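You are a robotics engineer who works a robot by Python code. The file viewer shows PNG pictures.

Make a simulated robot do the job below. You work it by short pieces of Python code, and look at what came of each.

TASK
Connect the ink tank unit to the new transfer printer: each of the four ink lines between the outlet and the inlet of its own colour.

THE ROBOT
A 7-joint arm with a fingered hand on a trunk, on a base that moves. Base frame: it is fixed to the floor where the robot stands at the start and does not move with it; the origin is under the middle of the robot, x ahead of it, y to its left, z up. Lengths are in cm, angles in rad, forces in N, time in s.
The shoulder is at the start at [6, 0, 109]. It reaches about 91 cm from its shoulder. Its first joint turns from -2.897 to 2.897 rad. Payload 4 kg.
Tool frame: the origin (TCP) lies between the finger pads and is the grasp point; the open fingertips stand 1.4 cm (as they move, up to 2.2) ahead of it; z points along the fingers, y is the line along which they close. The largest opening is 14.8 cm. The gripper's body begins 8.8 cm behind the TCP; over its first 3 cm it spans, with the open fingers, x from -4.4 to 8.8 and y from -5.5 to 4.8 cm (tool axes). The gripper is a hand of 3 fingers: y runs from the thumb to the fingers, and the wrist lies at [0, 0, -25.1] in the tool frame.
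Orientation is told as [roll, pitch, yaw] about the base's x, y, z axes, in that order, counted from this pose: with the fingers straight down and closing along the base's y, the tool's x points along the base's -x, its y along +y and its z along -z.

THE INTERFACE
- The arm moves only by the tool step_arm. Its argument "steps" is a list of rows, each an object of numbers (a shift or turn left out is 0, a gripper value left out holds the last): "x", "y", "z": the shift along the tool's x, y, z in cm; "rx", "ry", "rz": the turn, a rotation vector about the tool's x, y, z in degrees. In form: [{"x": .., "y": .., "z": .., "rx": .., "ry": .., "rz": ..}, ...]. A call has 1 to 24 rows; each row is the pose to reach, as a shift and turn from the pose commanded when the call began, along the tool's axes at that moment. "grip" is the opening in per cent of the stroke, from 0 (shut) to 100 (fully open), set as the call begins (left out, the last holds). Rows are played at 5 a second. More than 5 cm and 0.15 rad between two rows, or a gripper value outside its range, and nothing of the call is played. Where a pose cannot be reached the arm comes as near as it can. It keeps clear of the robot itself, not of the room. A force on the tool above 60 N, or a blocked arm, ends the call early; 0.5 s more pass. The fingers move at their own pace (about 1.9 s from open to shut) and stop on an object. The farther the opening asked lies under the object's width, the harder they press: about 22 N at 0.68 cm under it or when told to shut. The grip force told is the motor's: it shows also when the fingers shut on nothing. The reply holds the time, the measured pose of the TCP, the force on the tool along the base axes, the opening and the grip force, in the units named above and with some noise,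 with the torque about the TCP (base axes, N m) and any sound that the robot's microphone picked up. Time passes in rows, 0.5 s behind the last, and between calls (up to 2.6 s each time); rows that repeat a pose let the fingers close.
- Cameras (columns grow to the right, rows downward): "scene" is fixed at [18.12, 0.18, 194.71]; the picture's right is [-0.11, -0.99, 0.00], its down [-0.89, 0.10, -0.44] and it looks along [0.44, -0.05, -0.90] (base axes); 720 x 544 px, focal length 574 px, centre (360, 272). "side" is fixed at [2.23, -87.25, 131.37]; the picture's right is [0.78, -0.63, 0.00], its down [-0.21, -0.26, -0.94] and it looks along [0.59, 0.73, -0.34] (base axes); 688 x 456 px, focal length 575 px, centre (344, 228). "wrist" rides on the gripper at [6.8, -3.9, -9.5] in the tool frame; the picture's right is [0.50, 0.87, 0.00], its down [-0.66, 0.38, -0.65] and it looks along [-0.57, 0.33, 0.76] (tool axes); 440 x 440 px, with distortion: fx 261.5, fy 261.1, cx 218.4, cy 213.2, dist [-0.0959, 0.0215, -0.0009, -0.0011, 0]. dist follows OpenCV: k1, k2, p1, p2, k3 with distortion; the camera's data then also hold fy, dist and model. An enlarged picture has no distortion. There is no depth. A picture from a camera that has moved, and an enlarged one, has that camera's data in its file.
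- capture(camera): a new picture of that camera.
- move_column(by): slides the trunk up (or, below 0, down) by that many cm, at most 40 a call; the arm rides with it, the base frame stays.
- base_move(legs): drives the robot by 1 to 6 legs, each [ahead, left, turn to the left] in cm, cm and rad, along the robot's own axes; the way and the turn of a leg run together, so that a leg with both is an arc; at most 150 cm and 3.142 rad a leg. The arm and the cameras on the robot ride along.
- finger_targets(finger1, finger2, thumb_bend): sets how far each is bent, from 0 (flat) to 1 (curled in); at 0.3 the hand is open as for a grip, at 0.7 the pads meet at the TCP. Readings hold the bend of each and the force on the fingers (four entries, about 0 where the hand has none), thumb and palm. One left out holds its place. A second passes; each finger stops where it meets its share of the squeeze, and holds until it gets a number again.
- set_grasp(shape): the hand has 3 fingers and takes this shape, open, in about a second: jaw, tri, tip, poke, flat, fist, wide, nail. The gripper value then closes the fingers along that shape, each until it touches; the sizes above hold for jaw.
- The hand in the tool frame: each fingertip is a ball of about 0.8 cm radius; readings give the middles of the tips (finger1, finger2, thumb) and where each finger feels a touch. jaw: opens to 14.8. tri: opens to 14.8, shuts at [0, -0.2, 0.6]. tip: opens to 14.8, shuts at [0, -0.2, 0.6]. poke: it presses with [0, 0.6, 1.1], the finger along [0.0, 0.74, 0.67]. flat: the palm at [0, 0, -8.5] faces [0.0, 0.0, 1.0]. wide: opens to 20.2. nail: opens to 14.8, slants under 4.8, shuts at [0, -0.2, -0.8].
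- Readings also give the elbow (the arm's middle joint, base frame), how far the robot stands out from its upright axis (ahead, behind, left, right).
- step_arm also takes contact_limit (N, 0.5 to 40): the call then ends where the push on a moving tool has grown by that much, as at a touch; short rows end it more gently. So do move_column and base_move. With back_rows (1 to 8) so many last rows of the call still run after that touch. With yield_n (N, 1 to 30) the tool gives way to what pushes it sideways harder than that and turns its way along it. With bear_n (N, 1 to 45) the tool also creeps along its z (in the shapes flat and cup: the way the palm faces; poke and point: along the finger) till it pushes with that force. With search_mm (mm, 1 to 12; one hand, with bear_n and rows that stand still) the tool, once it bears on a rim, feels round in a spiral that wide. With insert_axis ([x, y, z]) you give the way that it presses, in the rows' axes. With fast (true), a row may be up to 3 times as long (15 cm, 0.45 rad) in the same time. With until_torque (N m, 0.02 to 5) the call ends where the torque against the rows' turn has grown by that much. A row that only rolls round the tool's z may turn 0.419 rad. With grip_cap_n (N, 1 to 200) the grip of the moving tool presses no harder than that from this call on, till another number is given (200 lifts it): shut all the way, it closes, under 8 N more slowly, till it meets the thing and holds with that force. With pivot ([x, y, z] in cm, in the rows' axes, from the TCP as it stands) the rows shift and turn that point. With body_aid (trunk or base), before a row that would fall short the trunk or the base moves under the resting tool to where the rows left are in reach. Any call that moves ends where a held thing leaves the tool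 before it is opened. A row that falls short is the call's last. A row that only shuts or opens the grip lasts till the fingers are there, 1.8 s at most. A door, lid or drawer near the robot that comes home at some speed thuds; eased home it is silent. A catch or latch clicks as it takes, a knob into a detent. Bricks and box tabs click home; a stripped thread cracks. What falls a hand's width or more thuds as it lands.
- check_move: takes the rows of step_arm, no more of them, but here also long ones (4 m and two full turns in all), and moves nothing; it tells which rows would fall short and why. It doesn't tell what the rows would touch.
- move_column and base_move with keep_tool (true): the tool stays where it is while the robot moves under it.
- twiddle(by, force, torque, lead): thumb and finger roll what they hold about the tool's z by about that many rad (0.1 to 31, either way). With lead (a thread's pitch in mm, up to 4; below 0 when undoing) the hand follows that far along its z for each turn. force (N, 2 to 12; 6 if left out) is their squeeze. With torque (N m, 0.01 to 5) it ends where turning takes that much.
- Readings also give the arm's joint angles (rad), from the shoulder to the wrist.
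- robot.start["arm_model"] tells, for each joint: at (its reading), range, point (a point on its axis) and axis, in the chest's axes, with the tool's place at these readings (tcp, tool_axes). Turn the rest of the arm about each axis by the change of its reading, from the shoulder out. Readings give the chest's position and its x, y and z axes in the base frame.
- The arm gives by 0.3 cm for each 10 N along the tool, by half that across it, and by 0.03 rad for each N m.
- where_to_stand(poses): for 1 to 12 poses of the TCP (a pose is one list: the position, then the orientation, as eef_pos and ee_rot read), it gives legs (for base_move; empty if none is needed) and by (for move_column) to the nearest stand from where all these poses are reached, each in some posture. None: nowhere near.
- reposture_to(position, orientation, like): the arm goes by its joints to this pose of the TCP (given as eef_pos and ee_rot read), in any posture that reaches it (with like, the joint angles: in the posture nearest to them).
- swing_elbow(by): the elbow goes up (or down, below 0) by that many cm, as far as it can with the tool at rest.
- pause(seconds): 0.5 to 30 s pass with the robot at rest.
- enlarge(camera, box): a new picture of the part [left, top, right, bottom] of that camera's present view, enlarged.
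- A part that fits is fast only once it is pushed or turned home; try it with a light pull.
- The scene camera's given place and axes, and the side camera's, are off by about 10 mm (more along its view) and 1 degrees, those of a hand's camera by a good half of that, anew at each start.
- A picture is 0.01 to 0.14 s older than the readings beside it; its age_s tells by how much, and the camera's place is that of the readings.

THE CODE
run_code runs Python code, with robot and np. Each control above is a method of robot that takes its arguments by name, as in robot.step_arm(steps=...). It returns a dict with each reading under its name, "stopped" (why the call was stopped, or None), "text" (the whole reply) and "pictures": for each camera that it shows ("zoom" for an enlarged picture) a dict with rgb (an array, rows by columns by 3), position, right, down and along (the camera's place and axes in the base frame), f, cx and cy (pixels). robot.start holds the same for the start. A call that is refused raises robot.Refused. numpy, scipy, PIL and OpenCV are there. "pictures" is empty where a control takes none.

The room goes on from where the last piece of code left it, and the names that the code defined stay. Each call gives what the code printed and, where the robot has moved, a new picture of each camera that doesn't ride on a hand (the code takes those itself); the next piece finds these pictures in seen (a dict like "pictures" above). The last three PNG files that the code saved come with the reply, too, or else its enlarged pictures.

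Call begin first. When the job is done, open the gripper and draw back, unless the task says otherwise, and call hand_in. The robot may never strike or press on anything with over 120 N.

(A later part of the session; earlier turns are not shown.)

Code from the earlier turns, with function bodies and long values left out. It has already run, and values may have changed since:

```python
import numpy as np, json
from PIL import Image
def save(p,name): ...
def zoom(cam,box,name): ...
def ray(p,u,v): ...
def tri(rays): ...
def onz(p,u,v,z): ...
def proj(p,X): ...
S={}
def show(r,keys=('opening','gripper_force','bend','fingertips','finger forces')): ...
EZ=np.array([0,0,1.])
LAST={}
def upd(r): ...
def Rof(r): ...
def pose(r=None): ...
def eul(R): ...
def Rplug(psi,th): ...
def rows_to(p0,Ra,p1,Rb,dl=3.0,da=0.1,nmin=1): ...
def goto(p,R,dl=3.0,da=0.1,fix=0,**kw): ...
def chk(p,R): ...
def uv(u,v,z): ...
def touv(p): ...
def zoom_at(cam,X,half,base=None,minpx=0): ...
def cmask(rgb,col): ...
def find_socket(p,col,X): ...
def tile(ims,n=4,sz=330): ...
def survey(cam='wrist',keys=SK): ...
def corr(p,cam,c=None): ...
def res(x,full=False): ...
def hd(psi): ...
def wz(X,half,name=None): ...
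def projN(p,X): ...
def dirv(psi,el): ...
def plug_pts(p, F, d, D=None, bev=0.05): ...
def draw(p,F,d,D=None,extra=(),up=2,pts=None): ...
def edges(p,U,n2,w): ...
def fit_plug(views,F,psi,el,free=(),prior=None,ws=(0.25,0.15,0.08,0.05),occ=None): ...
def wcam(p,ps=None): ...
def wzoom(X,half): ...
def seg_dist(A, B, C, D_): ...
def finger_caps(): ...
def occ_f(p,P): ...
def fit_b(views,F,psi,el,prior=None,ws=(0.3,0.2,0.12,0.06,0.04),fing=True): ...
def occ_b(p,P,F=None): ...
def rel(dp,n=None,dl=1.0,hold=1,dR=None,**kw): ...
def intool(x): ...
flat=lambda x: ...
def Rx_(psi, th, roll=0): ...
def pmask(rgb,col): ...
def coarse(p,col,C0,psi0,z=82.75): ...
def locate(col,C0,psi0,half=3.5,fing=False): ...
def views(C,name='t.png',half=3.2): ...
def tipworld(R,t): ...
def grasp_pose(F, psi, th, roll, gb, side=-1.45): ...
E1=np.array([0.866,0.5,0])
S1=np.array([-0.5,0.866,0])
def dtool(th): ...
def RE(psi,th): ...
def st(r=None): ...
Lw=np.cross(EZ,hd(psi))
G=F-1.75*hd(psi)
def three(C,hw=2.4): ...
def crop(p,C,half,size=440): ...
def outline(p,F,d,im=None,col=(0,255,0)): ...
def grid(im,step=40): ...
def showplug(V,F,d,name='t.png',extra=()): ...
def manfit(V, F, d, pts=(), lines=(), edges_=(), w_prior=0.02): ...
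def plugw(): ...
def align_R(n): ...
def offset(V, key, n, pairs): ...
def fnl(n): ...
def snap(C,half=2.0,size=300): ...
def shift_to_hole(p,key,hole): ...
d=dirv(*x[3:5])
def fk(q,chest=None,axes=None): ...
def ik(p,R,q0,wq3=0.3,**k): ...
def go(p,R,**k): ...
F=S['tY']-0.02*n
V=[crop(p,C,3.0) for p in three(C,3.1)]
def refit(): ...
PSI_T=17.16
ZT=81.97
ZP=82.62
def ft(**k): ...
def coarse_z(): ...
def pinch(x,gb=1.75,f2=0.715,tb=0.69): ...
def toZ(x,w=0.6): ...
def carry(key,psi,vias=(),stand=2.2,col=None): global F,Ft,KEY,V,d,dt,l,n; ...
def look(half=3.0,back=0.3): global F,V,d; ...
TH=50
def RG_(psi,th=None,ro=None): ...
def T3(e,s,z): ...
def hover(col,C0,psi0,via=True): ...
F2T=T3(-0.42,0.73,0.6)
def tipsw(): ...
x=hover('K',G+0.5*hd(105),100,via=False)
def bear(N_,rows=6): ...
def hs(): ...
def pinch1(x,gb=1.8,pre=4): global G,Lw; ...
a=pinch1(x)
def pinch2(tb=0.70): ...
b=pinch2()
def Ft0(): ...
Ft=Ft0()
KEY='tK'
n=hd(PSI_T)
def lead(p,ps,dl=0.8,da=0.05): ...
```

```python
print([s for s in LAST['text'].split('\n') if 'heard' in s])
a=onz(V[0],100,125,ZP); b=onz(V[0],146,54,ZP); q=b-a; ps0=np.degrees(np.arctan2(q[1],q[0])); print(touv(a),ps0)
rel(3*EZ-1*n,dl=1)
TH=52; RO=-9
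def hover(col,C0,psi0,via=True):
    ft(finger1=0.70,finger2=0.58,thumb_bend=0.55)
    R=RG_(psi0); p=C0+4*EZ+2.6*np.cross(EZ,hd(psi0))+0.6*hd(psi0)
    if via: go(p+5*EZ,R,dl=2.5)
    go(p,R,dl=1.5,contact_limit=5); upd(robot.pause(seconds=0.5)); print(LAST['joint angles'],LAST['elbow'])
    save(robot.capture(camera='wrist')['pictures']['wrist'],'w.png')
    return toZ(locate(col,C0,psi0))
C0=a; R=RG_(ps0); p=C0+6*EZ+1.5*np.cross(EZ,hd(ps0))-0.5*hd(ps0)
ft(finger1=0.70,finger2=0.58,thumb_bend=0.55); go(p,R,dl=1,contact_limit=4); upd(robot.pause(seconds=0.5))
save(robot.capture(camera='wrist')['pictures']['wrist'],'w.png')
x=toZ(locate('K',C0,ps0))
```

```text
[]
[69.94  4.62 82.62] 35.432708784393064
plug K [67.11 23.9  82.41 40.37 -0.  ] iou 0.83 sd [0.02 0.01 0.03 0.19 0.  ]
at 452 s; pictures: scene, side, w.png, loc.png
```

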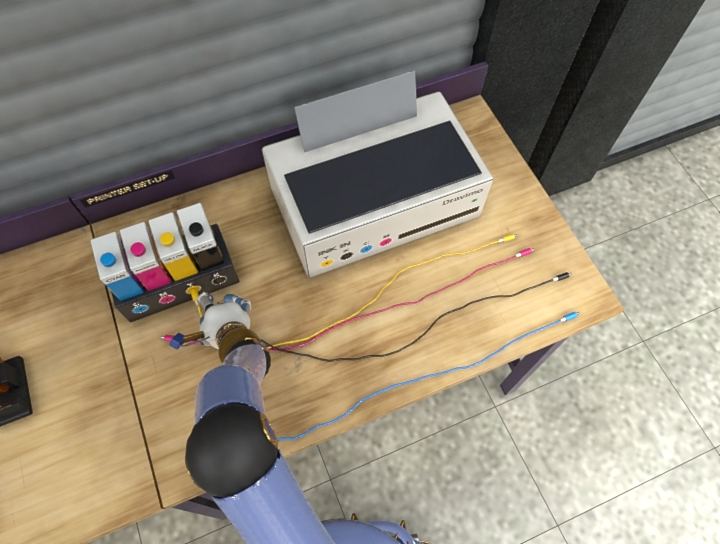

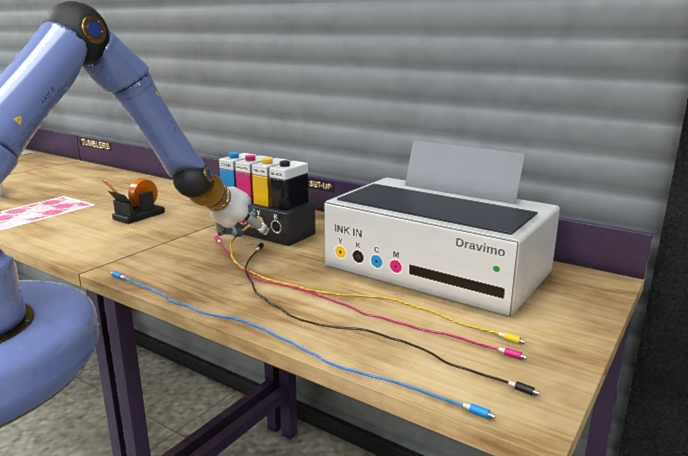

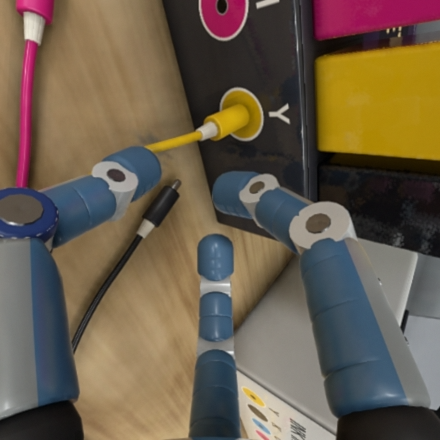

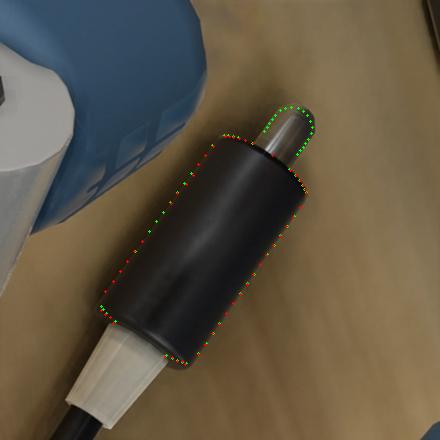

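```python
THT=T3(-0.58,-1.0,0.6)
def pinch1(x,gb=1.85,pre=3):
    global G,Lw
    F=x[:3].copy(); psi=x[3]; R=RG_(psi); G=F-gb*hd(psi); G[2]=ZP; Lw=np.cross(EZ,hd(psi))
    ft(finger1=0.70,finger2=0.59,thumb_bend=0.675)
    A=G+1.6*Lw
    P=pose()[0]; h=max(2.4,(P+R@THT-A)[2])
    go(A+h*EZ-R@THT,R,dl=1,contact_limit=4)
    go(A+2.4*EZ-R@THT,R,dl=0.8,fix=1,contact_limit=4); go(A+1.0*EZ-R@THT,R,dl=0.4,contact_limit=4); st()
    rel([0,0,-1.1],n=22,contact_limit=2); st(); hs()
    a=snap(G,3,330)
    ft(finger2=0.625); st(); hs()
    bear(pre); st(); hs()
    return np.hstack([a,snap(G,3,330)])
def pinch2(f2=0.69,tb=0.705):
    ft(finger2=f2,thumb_bend=tb); upd(robot.pause(seconds=1)); st(); hs()
    b=snap(G,3,330)
    rel([0,0,0.6],n=3); st()
    rel([0,0,0.8],n=4); upd(robot.pause(seconds=0.5)); st()
    return np.hstack([b,snap(G+1.1*EZ,3,330)])
a=pinch1(x); b=pinch2()
Image.fromarray(np.hstack([a,b])).save('t.png')
```

```text
pos [65.12 23.2  84.55] F [0.5, 0.0, -0.1] b [0.7, 0.59, 0.67] ff [0.1, 0.0, 0.0] tips [[-1.43, 2.48, 0.64], [-0.74, -1.19, 0.62]] touch [None, None, None]  
pos [65.09 23.3  83.97] F [-0.4, -0.5, 2.3] b [0.7, 0.59, 0.66] ff [0.0, 0.4, 0.7] tips [[-1.34, 2.46, 0.62], [-0.74, -1.19, 0.62]] touch [None, [-1.69, 2.23, 1.54], [-1.18, -1.0, 1.57]] STOP stopped in row 16: the force on the tool changed by as much as was ask 
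tip heights [2.32, 0.96, 0.86]
pos [65.1  23.3  83.98] F [-0.05, -0.1, 1.88] b [0.7, 0.62, 0.67] ff [0.0, 0.0, 1.0] tips [[-1.18, 1.96, 0.57], [-0.74, -1.19, 0.62]] touch [None, None, [-1.15, -1.07, 1.53]]  
tip heights [2.33, 1.05, 0.87]
pos [65.01 23.28 83.85] F [0.03, 0.27, 2.58] b [0.7, 0.62, 0.68] ff [0.0, 0.1, 2.1] tips [[-1.18, 1.96, 0.57], [-0.68, -1.07, 0.59]] touch [None, None, [-1.17, -0.95, 1.53]]  
tip heights [2.2, 0.92, 0.83]
pos [65.15 23.47 83.95] F [1.32, -0.24, 1.52] b [0.7, 0.64, 0.68] ff [0.0, 3.0, 3.2] tips [[-0.78, 1.33, 1.04], [-0.4, -0.7, 0.33]] touch [None, [-0.82, 0.82, 0.89], [-0.48, -0.28, 0.59]]  
tip heights [2.3, 0.94, 1.36]
pos [65.08 23.32 84.43] F [0.0, -0.4, -0.1] b [0.7, 0.65, 0.68] ff [0.0, 2.3, 3.1] tips [[-0.78, 1.33, 1.04], [-0.47, -0.84, 0.26]] touch [None, [-0.83, 0.79, 0.88], [-0.62, -0.33, 0.65]]  
pos [65.1  23.44 85.37] F [-0.24, -0.44, -0.05] b [0.7, 0.65, 0.68] ff [0.1, 2.3, 2.9] tips [[-0.62, 1.28, 0.95], [-0.47, -0.84, 0.26]] touch [None, [-0.84, 0.73, 0.89], [-0.51, -0.4, 0.76]]
at 469 s; pictures: scene, side, t.png
```

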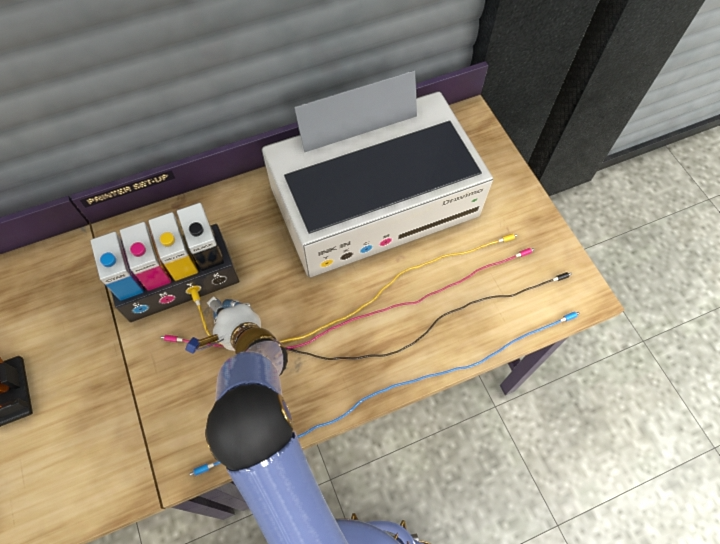

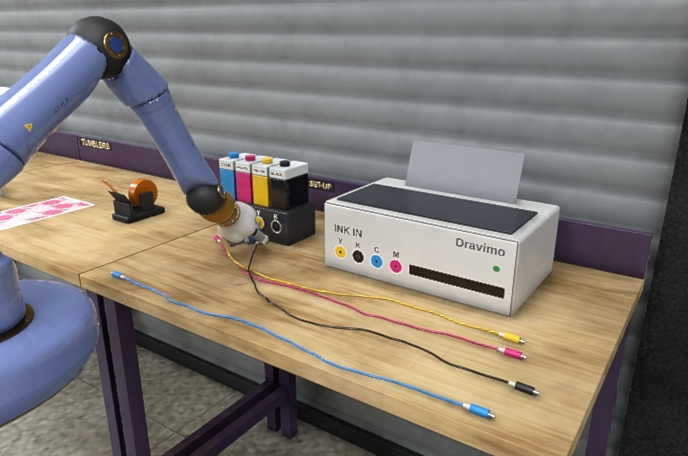

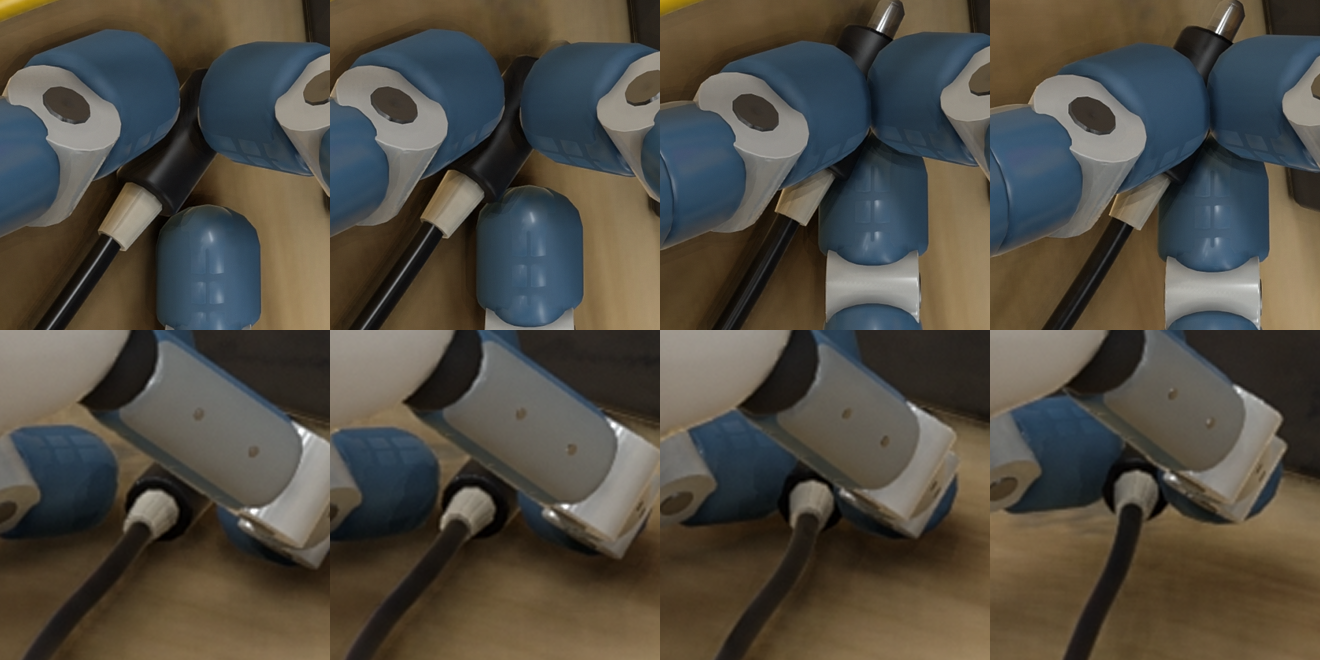

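```python
ft(finger2=0.705); upd(robot.pause(seconds=1)); st()
a=snap(G+1.1*EZ,3,440); Image.fromarray(np.hstack([a[:440],a[440:]])).save('t.png')
```

```text
pos [65.1  23.44 85.38] F [-0.22, 0.04, -0.06] b [0.69, 0.69, 0.7] ff [0.1, 0.1, 0.0] tips [[-0.43, 0.8, 0.66], [-0.31, -0.71, 0.57]] touch [None, None, None]
at 471 s; pictures: scene, side, t.png
```

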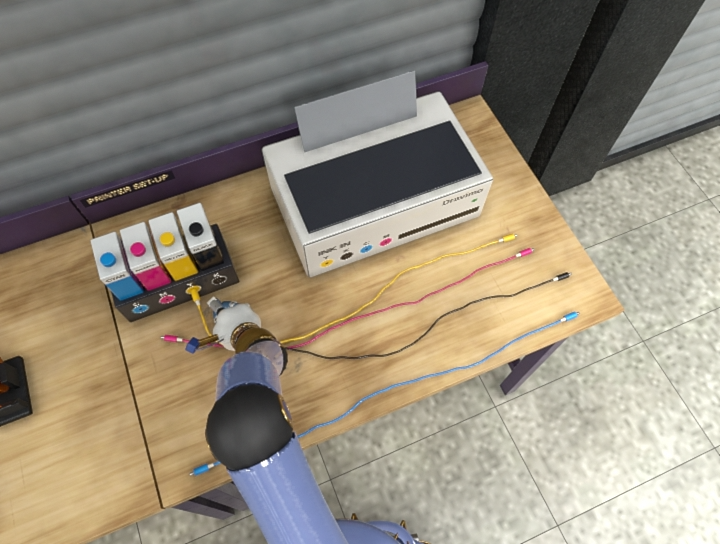

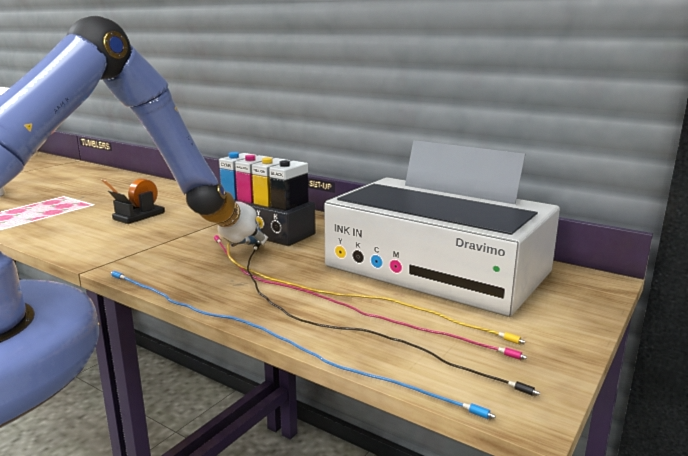

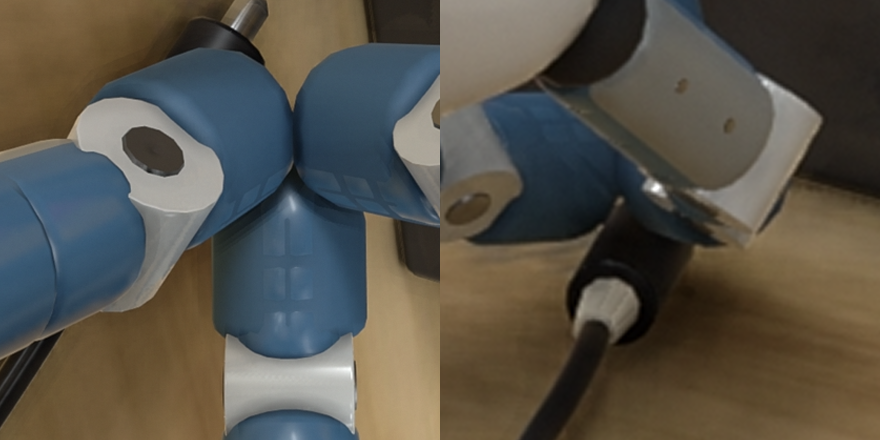

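```python
rel(4.5*EZ-1*hd(40),dl=1,contact_limit=4)
def relook(col,C0,ps0,side=1.5):
    R=RG_(ps0); p=C0+6*EZ+side*np.cross(EZ,hd(ps0))-0.5*hd(ps0)
    ft(finger1=0.715,finger2=0.58,thumb_bend=0.55); go(p,R,dl=1,contact_limit=4); upd(robot.pause(seconds=0.5))
    save(robot.capture(camera='wrist')['pictures']['wrist'],'w.png')
    x=toZ(locate(col,C0,ps0)); print('front at',touv(x[:3])); return x
x=relook('K',G+1.0*hd(45),42,side=1.0)
```

```text
plug K [ 71.02  26.81  82.04 107.05   0.  ] iou 0.61 sd [0.06 0.01 0.06 0.25 0.  ]
front at [75.06  6.61 82.62]
at 476 s; pictures: scene, side, w.png, loc.png
```

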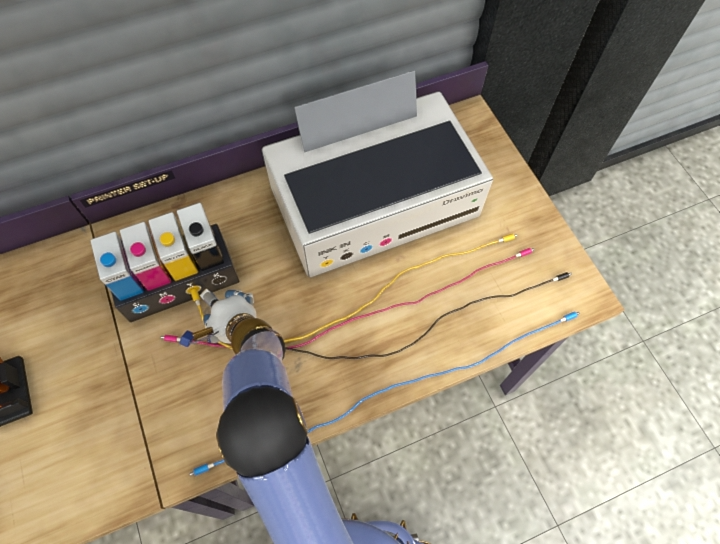

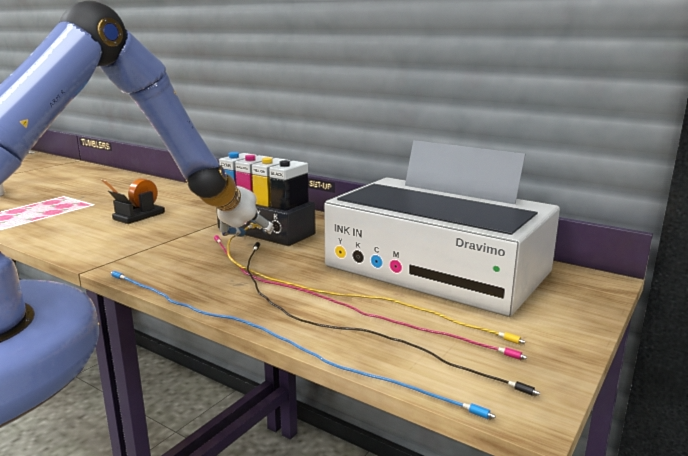

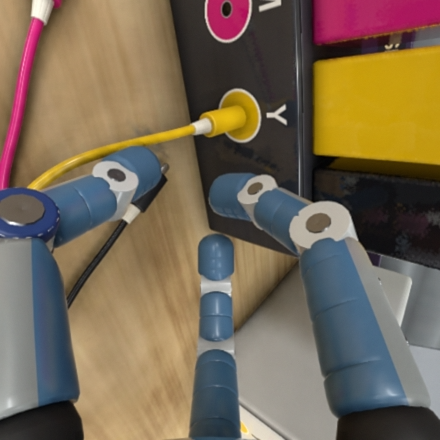

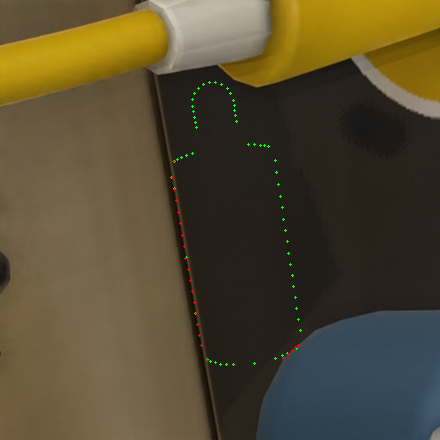

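```python
v=wcam(robot.capture(camera='wrist')['pictures']['wrist']); C0=onz(v,150,193,ZP); print(touv(C0))
def relook(col,C0,ps0,side=3.2,h=7.5):
    R=RG_(ps0); p=C0+h*EZ+side*np.cross(EZ,hd(ps0))-0.8*hd(ps0)
    ft(finger1=0.715,finger2=0.58,thumb_bend=0.55); P=pose()[0]
    if P[2]<p[2]: go(P+(p[2]-P[2])*EZ,pose()[1],dl=1,contact_limit=4)
    go(p,R,dl=1,contact_limit=4); upd(robot.pause(seconds=0.5))
    save(robot.capture(camera='wrist')['pictures']['wrist'],'w.png')
    x=toZ(locate(col,C0,ps0,half=2.6)); print('front at',touv(x[:3])); return x
x=relook('K',C0,44)
```

```text
[69.83  5.07 82.62]
plug K [66.95 24.79 82.15 46.81 -0.  ] iou 0.86 sd [0.02 0.01 0.03 0.21 0.  ]
front at [70.81  5.82 82.62]
at 480 s; pictures: scene, side, w.png, loc.png
```

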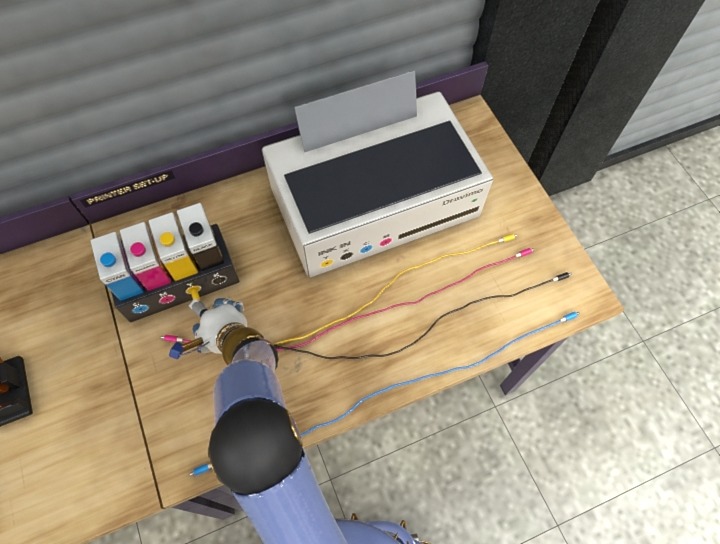

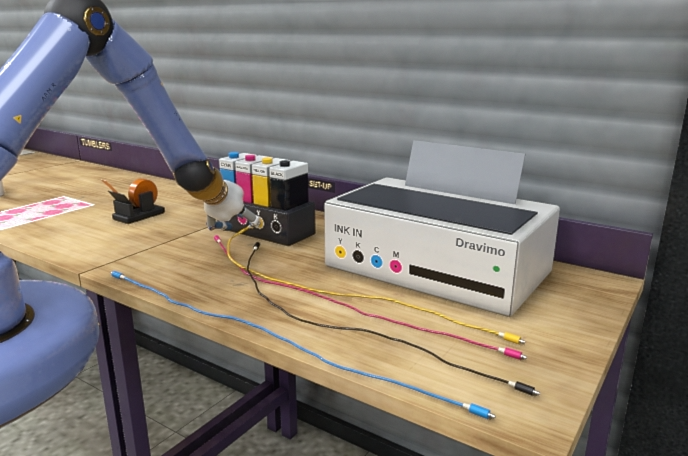

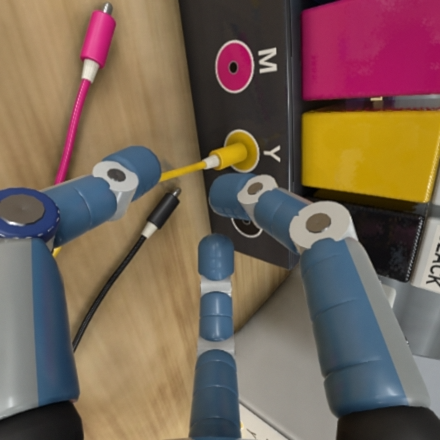

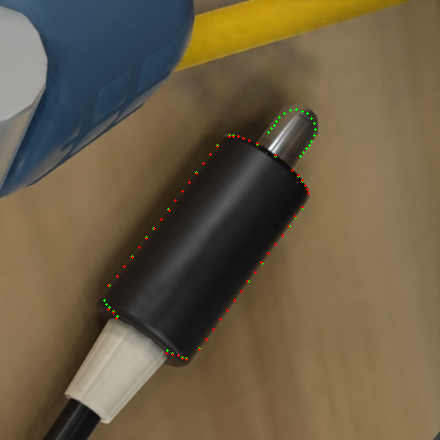

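```python
def pinch1(x,gb=1.8,pre=3):
    global G,Lw
    F=x[:3].copy(); psi=x[3]; R=RG_(psi); G=F-gb*hd(psi); G[2]=ZP; Lw=np.cross(EZ,hd(psi))
    ft(finger1=0.715,finger2=0.595,thumb_bend=0.665)
    A=G+1.6*Lw; TT=T3(-0.72,-1.25,0.6)
    P=pose()[0]; h=max(2.4,(P+R@TT-A)[2])
    go(A+h*EZ-R@TT,R,dl=1,contact_limit=4)
    go(A+2.4*EZ-R@TT,R,dl=0.8,fix=1,contact_limit=4); go(A+1.0*EZ-R@TT,R,dl=0.4,contact_limit=4); st()
    rel([0,0,-1.1],n=22,contact_limit=2); st(); hs()
    a=snap(G,3,330)
    ft(finger2=0.635,thumb_bend=0.67); st(); hs()
    bear(pre); st(); hs()
    return np.hstack([a,snap(G,3,330)])
def pinch2(f2=0.705,tb=0.71):
    ft(finger2=f2,thumb_bend=tb); upd(robot.pause(seconds=1)); st(); hs()
    return snap(G,3,330)
def pinch3():
    rel([0,0,0.6],n=3); st()
    rel([0,0,0.8],n=4); upd(robot.pause(seconds=0.5)); st()
    return snap(G+1.1*EZ,3,330)
RO=-6
a=pinch1(x); b=pinch2(); ims=[a,b]
if LAST['finger forces'][1]>5: ims.append(pinch3())
Image.fromarray(np.hstack(ims)).save('t.png')
```

```text
pos [64.91 23.66 84.85] F [0.7, 0.7, 0.8] b [0.71, 0.59, 0.65] ff [0.0, 0.0, 0.0] tips [[-1.45, 2.52, 0.65], [-0.85, -1.43, 0.56]] touch [None, None, None]  
pos [64.9  23.65 84.11] F [0.2, -1.1, 3.5] b [0.71, 0.59, 0.67] ff [0.1, 2.4, 0.1] tips [[-1.32, 2.43, 0.55], [-0.84, -1.27, 0.56]] touch [None, [-1.81, 2.14, 1.56], None] STOP stopped in row 17: the force on the tool changed by as much as was ask 
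tip heights [2.37, 1.03, 1.0]
pos [65.03 23.77 84.02] F [-0.05, -0.64, 0.97] b [0.71, 0.65, 0.68] ff [0.1, 0.5, 0.6] tips [[-1.19, 1.36, 0.59], [-0.81, -1.21, 0.7]] touch [None, [-1.09, 0.7, 0.61], [-0.84, -0.45, 0.69]]  
tip heights [2.28, 0.9, 0.86]
pos [64.85 23.76 83.99] F [-0.08, -0.03, 0.93] b [0.71, 0.65, 0.67] ff [0.1, 1.1, 2.2] tips [[-1.06, 1.45, 0.61], [-0.67, -1.18, 0.62]] touch [None, [-1.19, 0.77, 0.88], [-1.05, -0.85, 1.21]] STOP stopped in row 5: the held thing left the tool; the commanded pose is  
tip heights [2.25, 0.97, 0.99]
pos [64.82 23.78 83.96] F [-0.69, 0.15, 1.54] b [0.7, 0.64, 0.7] ff [0.0, 3.7, 6.6] tips [[-0.54, 1.51, 0.8], [-0.33, -0.55, 0.64]] touch [None, [-0.62, 1.05, 1.04], [-0.31, -0.06, 0.8]]  
tip heights [2.41, 1.24, 1.28]
at 496 s; pictures: scene, side, t.png
```

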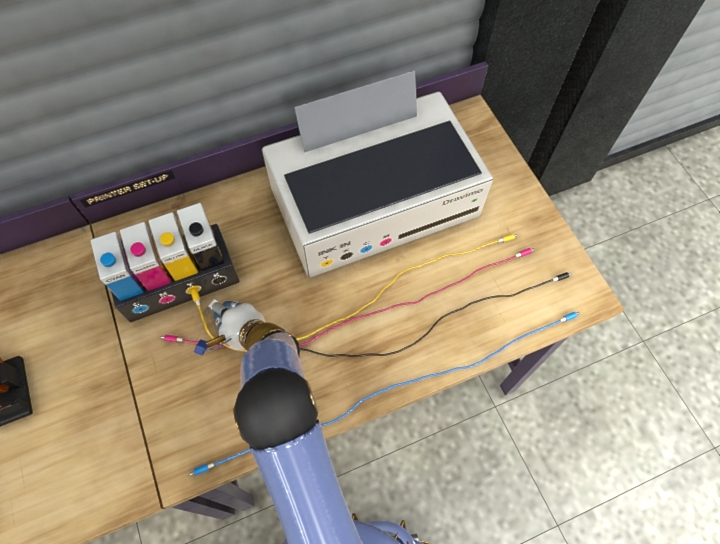

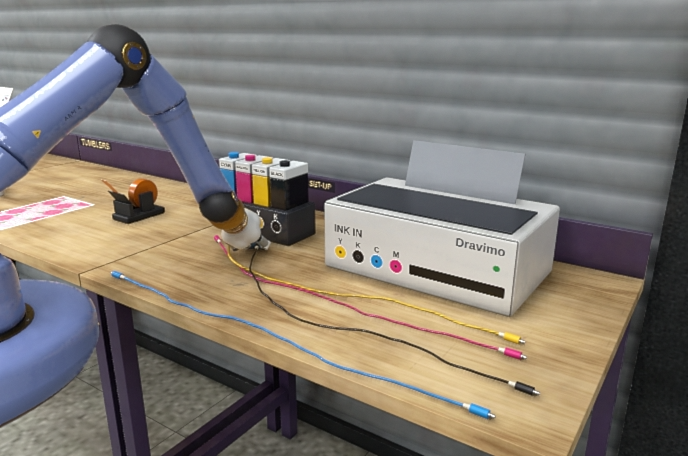

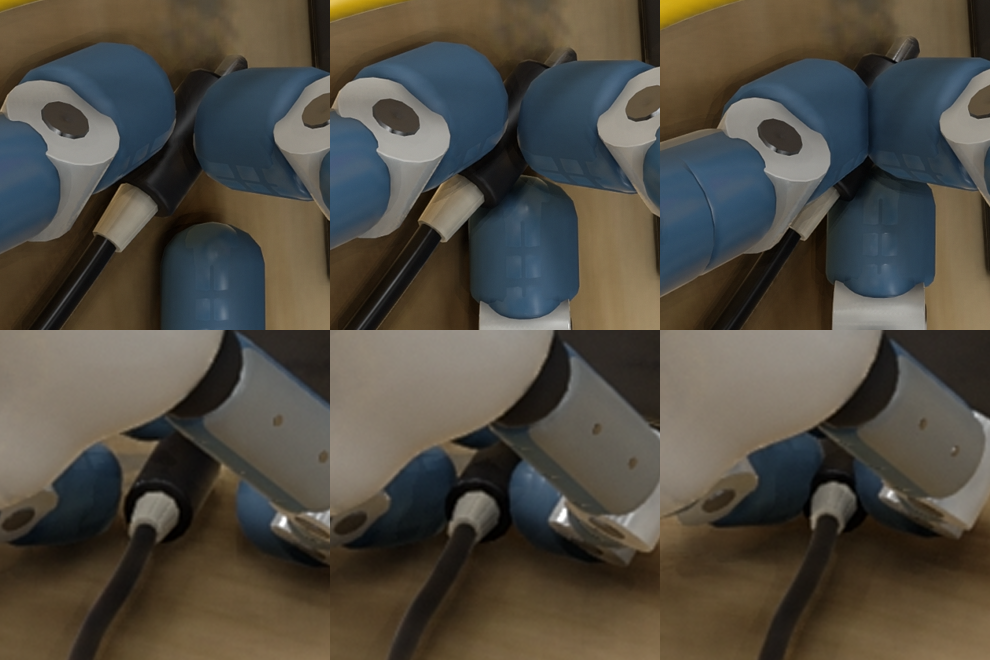

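```python
ims=[]
for i in range(3):
    rel([0,0,-0.18],n=2,hold=3); st(); hs()
    if LAST['mean force'][2]>9: break
ims.append(snap(G,3,330))
rel([0,0,0.5],n=3); st(); ims.append(pinch3())
Image.fromarray(np.hstack(ims)).save('t.png')
```

```text
pos [64.79 23.7  83.84] F [-0.54, 0.08, 2.98] b [0.7, 0.64, 0.7] ff [0.1, 4.0, 7.1] tips [[-0.52, 1.6, 0.92], [-0.33, -0.55, 0.64]] touch [None, [-0.66, 1.05, 1.02], [-0.32, -0.08, 0.79]]  
tip heights [2.29, 1.08, 1.16]
pos [64.86 23.6  83.65] F [-0.17, -0.34, 5.4] b [0.7, 0.65, 0.68] ff [2.1, 4.5, 4.9] tips [[-0.32, 1.59, 0.8], [-0.38, -0.67, 0.4]] touch [[0.48, 0.11, 1.08], [-0.48, 0.97, 0.92], [-0.45, -0.06, 0.61]]  
tip heights [2.1, 1.12, 1.07]
pos [64.84 23.64 83.67] F [-0.91, -1.04, 8.31] b [0.7, 0.66, 0.68] ff [7.9, 4.2, 5.7] tips [[-0.32, 1.59, 0.8], [-0.38, -0.67, 0.4]] touch [[0.59, 0.05, 1.17], [-0.47, 0.94, 0.85], [-0.3, -0.16, 0.67]]  
tip heights [2.01, 1.14, 1.09]
pos [64.91 23.76 83.86] F [-0.2, 0.2, 0.8] b [0.7, 0.65, 0.68] ff [0.0, 3.2, 4.1] tips [[-0.33, 1.39, 0.78], [-0.38, -0.67, 0.4]] touch [None, [-0.55, 0.83, 0.92], [-0.41, -0.19, 0.59]] STOP stopped in row 4: the held thing left the tool; the commanded pose is  
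pos [64.89 23.76 84.26] F [1.1, 0.5, -0.1] b [0.7, 0.65, 0.68] ff [0.1, 3.1, 3.9] tips [[-0.33, 1.39, 0.78], [-0.38, -0.67, 0.4]] touch [None, [-0.51, 0.9, 0.93], [-0.53, -0.26, 0.5]]  
pos [64.82 23.81 85.14] F [-0.25, 0.16, -0.06] b [0.7, 0.65, 0.68] ff [0.0, 3.0, 3.9] tips [[-0.33, 1.39, 0.78], [-0.38, -0.67, 0.4]] touch [None, [-0.57, 0.89, 0.86], [-0.43, -0.17, 0.54]]
at 504 s; pictures: scene, side, t.png
```

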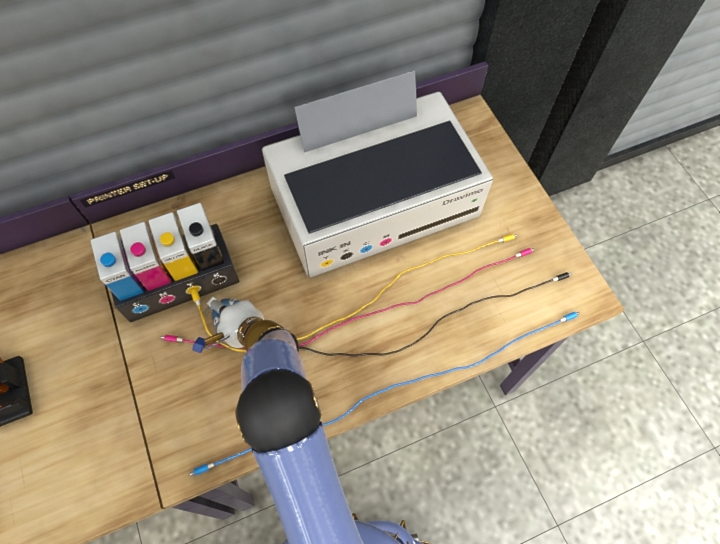

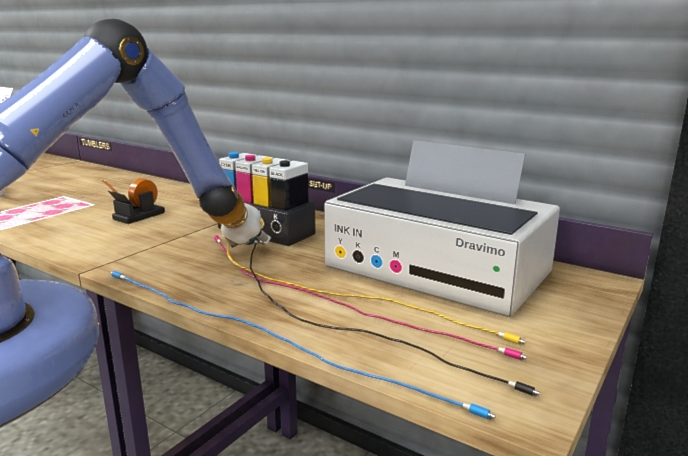

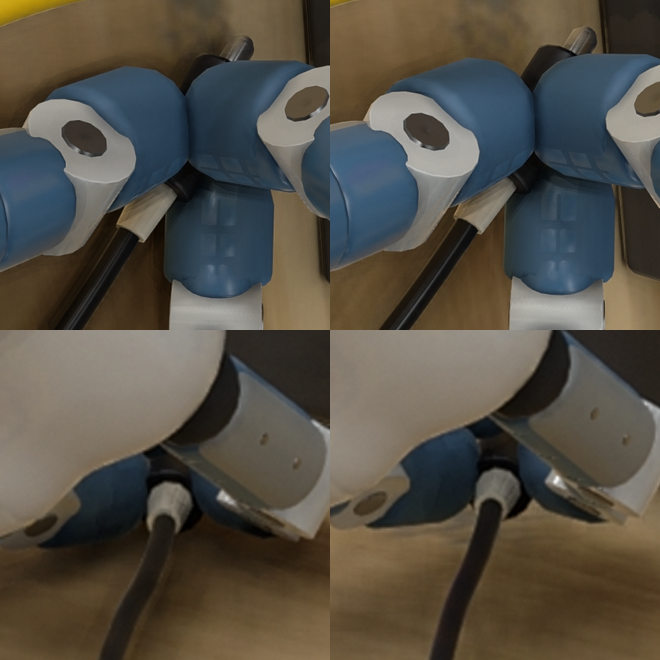

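```python
Ft=Ft0()+0.3*dtool(TH); dt=dtool(TH)
print(touv(plugw()[0]))
lead(uv(70,4.3,85),35); lead(S['tK']-2.6*n,PSI_T); upd(robot.pause(seconds=0.5)); print(LAST['joint angles'])
look(3.0,0.6)
```

```text
[70.94  5.96 84.2 ]
pos [64.   22.3  86.07] F [0.2, -0.2, 0.4] b [0.7, 0.65, 0.68] ff [0.0, 2.9, 3.9] tips [[-0.4, 1.54, 0.75], [-0.38, -0.67, 0.4]] touch [None, [-0.55, 0.91, 0.82], [-0.42, -0.16, 0.63]]  
pos [66.54 22.48 87.21] F [-0.6, -0.1, 0.5] b [0.7, 0.65, 0.68] ff [0.0, 2.7, 3.6] tips [[-0.4, 1.54, 0.75], [-0.38, -0.67, 0.4]] touch [None, [-0.46, 0.9, 0.85], [-0.43, -0.22, 0.65]]  
[-0.688, 0.843, -0.344, 1.859, 0.056, -0.412, 1.208]
at 507 s; pictures: scene, side, t.png
```

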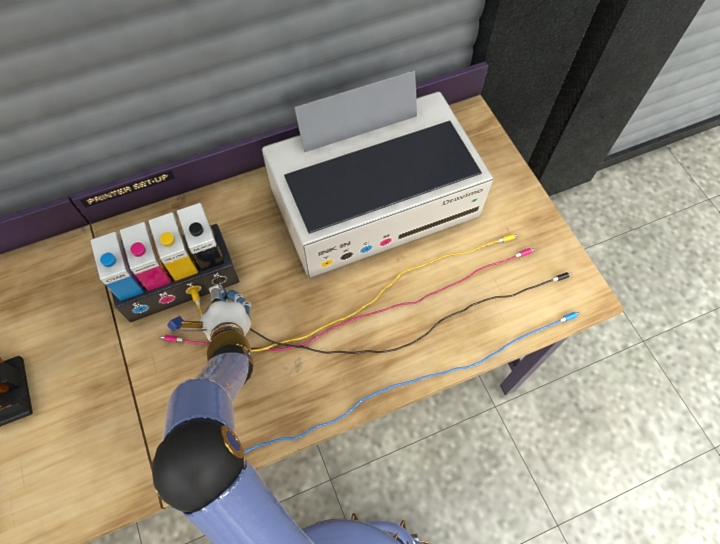

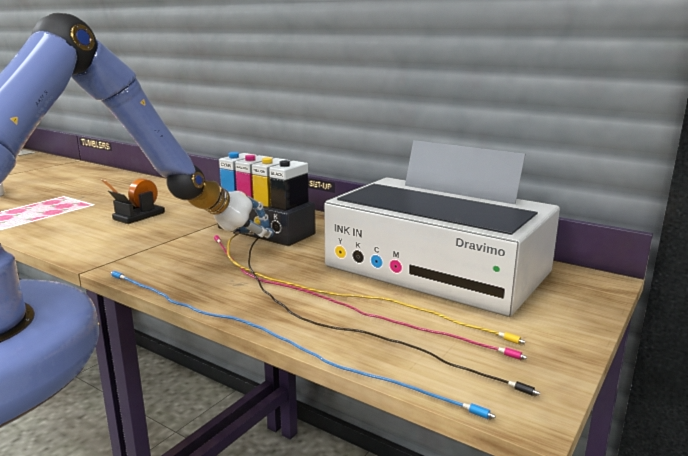

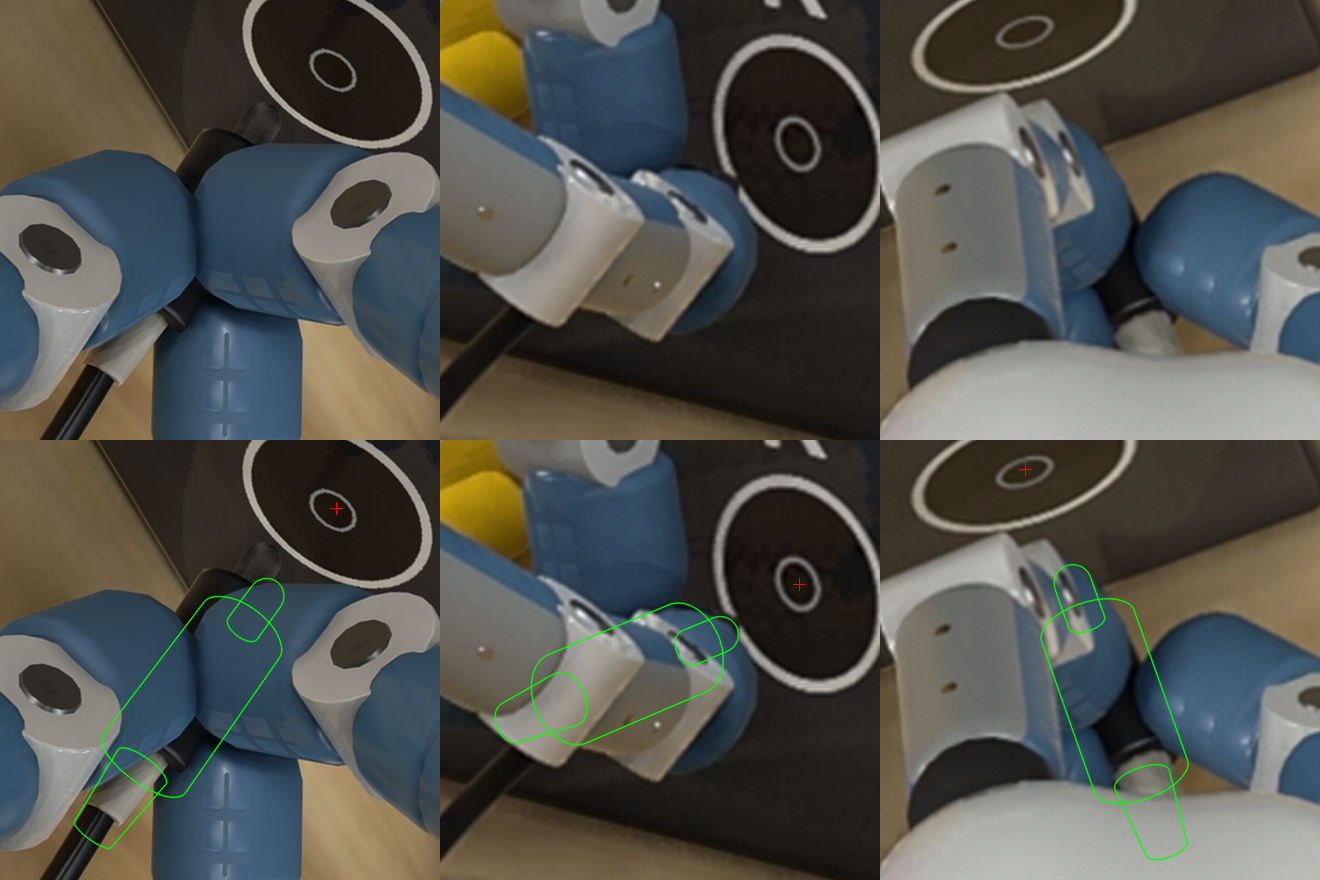

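```python
def gam(p,g=0.55):
    q=dict(p); q['rgb']=(255*(p['rgb']/255.)**g).astype(np.uint8); return q
V=[gam(p) for p in V]
F,d=manfit(V,F,d,pts=[(0,0.65,259,122),(0,-3.62,105,366),(2,-2.52,262,312)],lines=[(1,80,325),(2,272,345)],edges_=[(0,180,168),(0,205,290)])
showplug(V,F,d,extra=[S[KEY]])
```

```text
fit [69.17 22.92 85.87 21.87  0.5 ] res [ 0.31  0.67 -0.03 -0.79 -0.06 -0.47  0.78 -0.69  0.22  1.21 -0.99 -1.78 -1.48]
at 507 s; pictures: t.png
```

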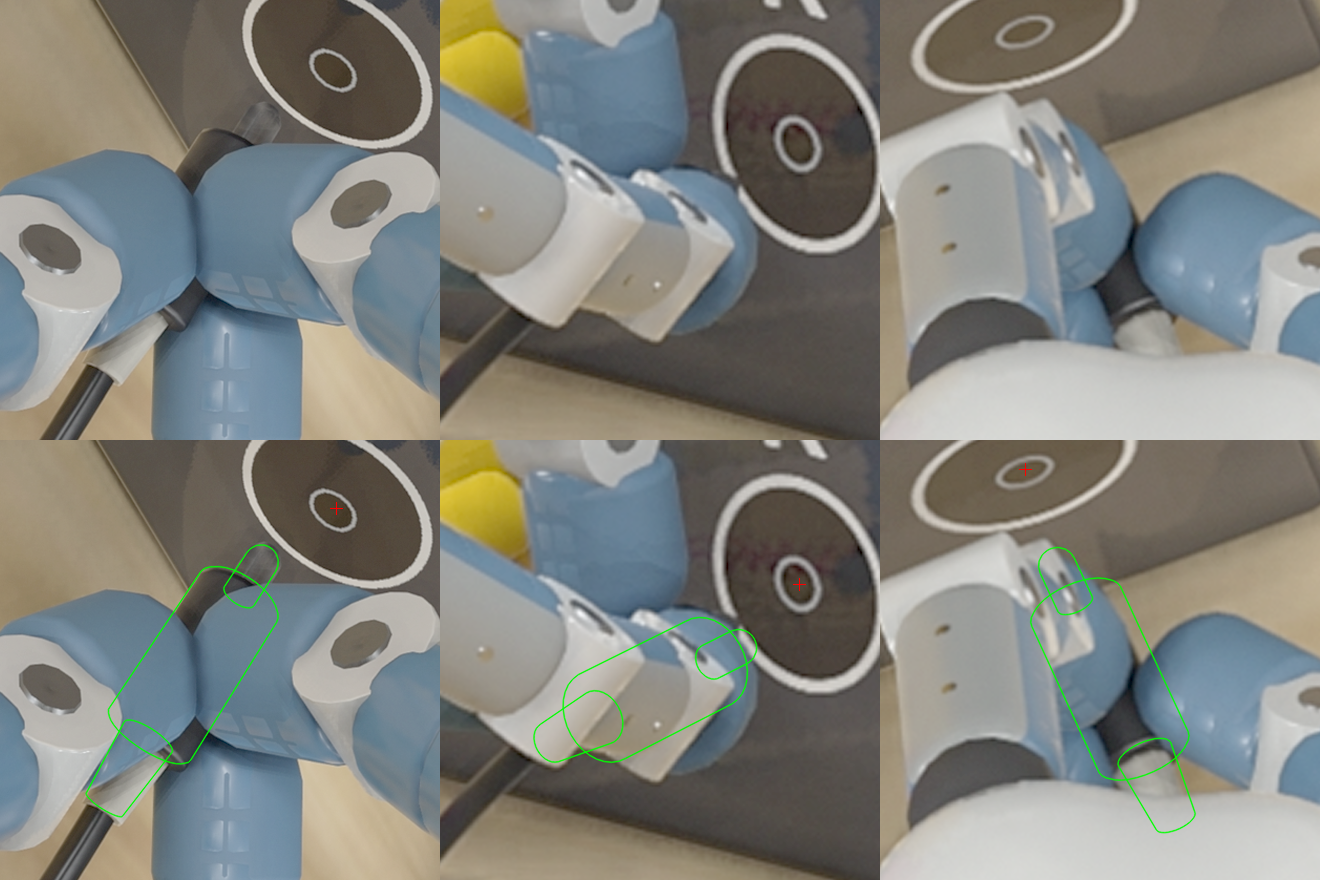

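```python
def setFt():
    global Ft,dt
    P,R=pose(); Ft=R.T@(F-P); dt=R.T@d
setFt()
R=align_R(hd(PSI_T-10)); go(S[KEY]-2.2*n+0.3*EZ-R@Ft,R,dl=0.5,da=0.04,contact_limit=3); upd(robot.pause(seconds=0.5)); st()
F,d=plugw(); V=[gam(crop(p,F-0.6*d,3.0)) for p in three(F-0.6*d,3.1)]; showplug(V,F,d,extra=[S[KEY]])
```

```text
pos [66.08 23.06 88.23] F [-0.32, -0.13, -0.32] b [0.7, 0.65, 0.68] ff [0.0, 2.5, 3.5] tips [[-0.36, 1.47, 0.82], [-0.38, -0.67, 0.4]] touch [None, [-0.54, 0.87, 0.95], [-0.33, -0.15, 0.65]]
at 510 s; pictures: scene, side, t.png
```

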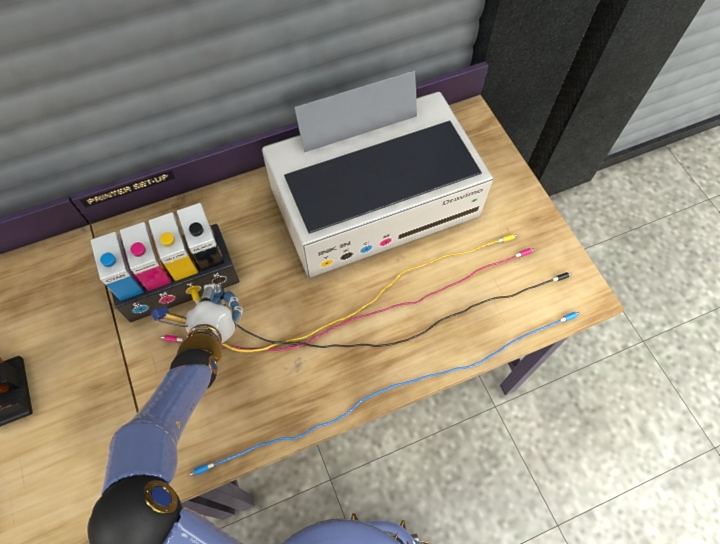

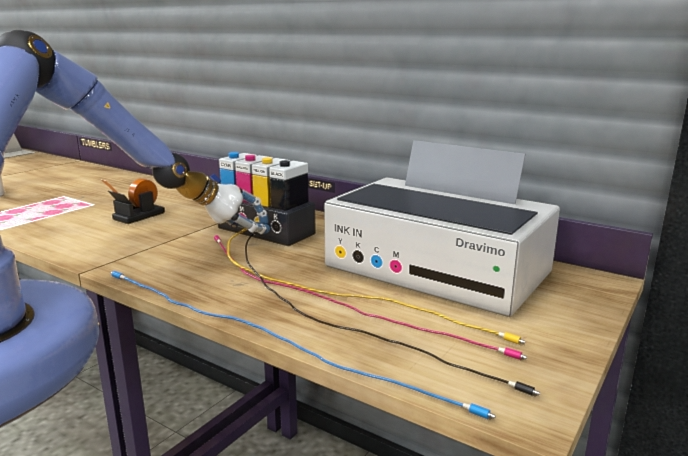

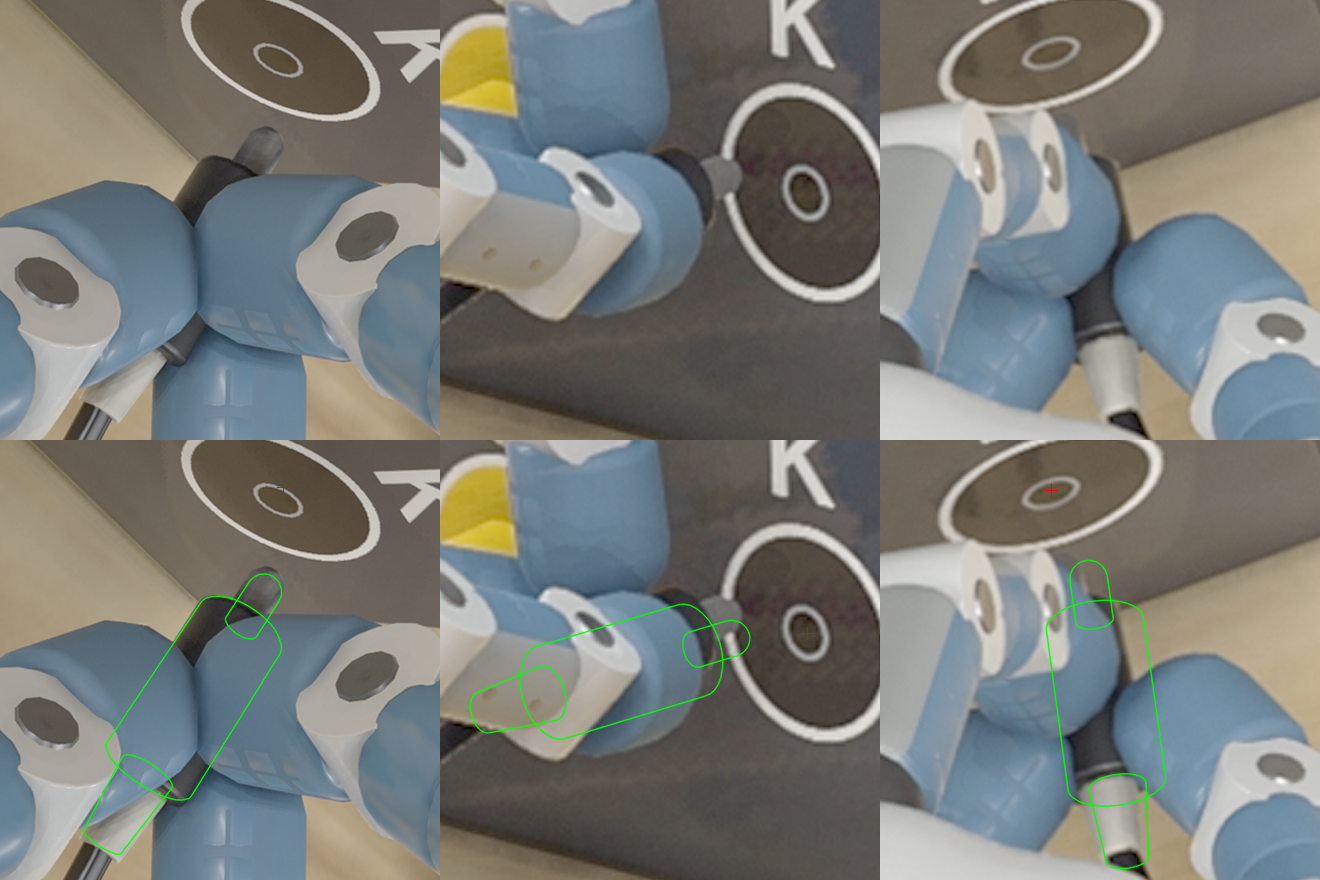

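```python
V=[shift_to_hole(V[0],KEY,(279,60)),shift_to_hole(V[1],KEY,(365,193)),shift_to_hole(V[2],KEY,(170,53))]
dP=V[0]['position']-wcam(V[0])['position']; print('hand offset',dP)
F,d=manfit(V,F,d,pts=[(0,0.65,264,146),(1,0.65,281,174),(0,-3.62,101,406),(2,-3.62,243,412),(2,-2.52,228,335)],lines=[(1,15,298)],edges_=[(0,178,195),(0,200,328)])
showplug(V,F,d,'loc.png',extra=[S[KEY]])
F=F-dP; setFt(); print(Ft@E1,Ft@S1,Ft[2],dt)
R=align_R(n); go(S[KEY]-1.45*n-R@Ft,R,dl=0.4,da=0.04,contact_limit=3,fix=1); upd(robot.pause(seconds=0.5)); st()
def look2(half=2.0,g=0.6):
    global V,F,d
    F,d=plugw(); C=S[KEY]-0.8*n; V=[gam(crop(p,C,half),g) for p in three(C,half+.1)]; showplug(V,F,d,extra=[S[KEY]])
look2()
```

```text
hand offset [0.14 0.12 0.05]
fit [68.86 23.08 87.07 11.05  3.97] res [-0.09  1.36 -1.13  0.59 -0.22  0.34 -1.01  0.4  -0.76  0.7  -0.69  0.17 -0.03 -2.01 -0.43  1.3  -0.95 -2.48]
0.6799613559604846 0.09261256291205454 2.8289944269691363 [0.66 0.22 0.72]
pos [66.99 22.86 87.71] F [0.08, 0.08, -0.21] b [0.7, 0.65, 0.68] ff [0.0, 2.5, 3.5] tips [[-0.36, 1.47, 0.82], [-0.38, -0.67, 0.4]] touch [None, [-0.56, 0.89, 0.93], [-0.34, -0.22, 0.59]]
at 512 s; pictures: scene, side, loc.png, t.png
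```

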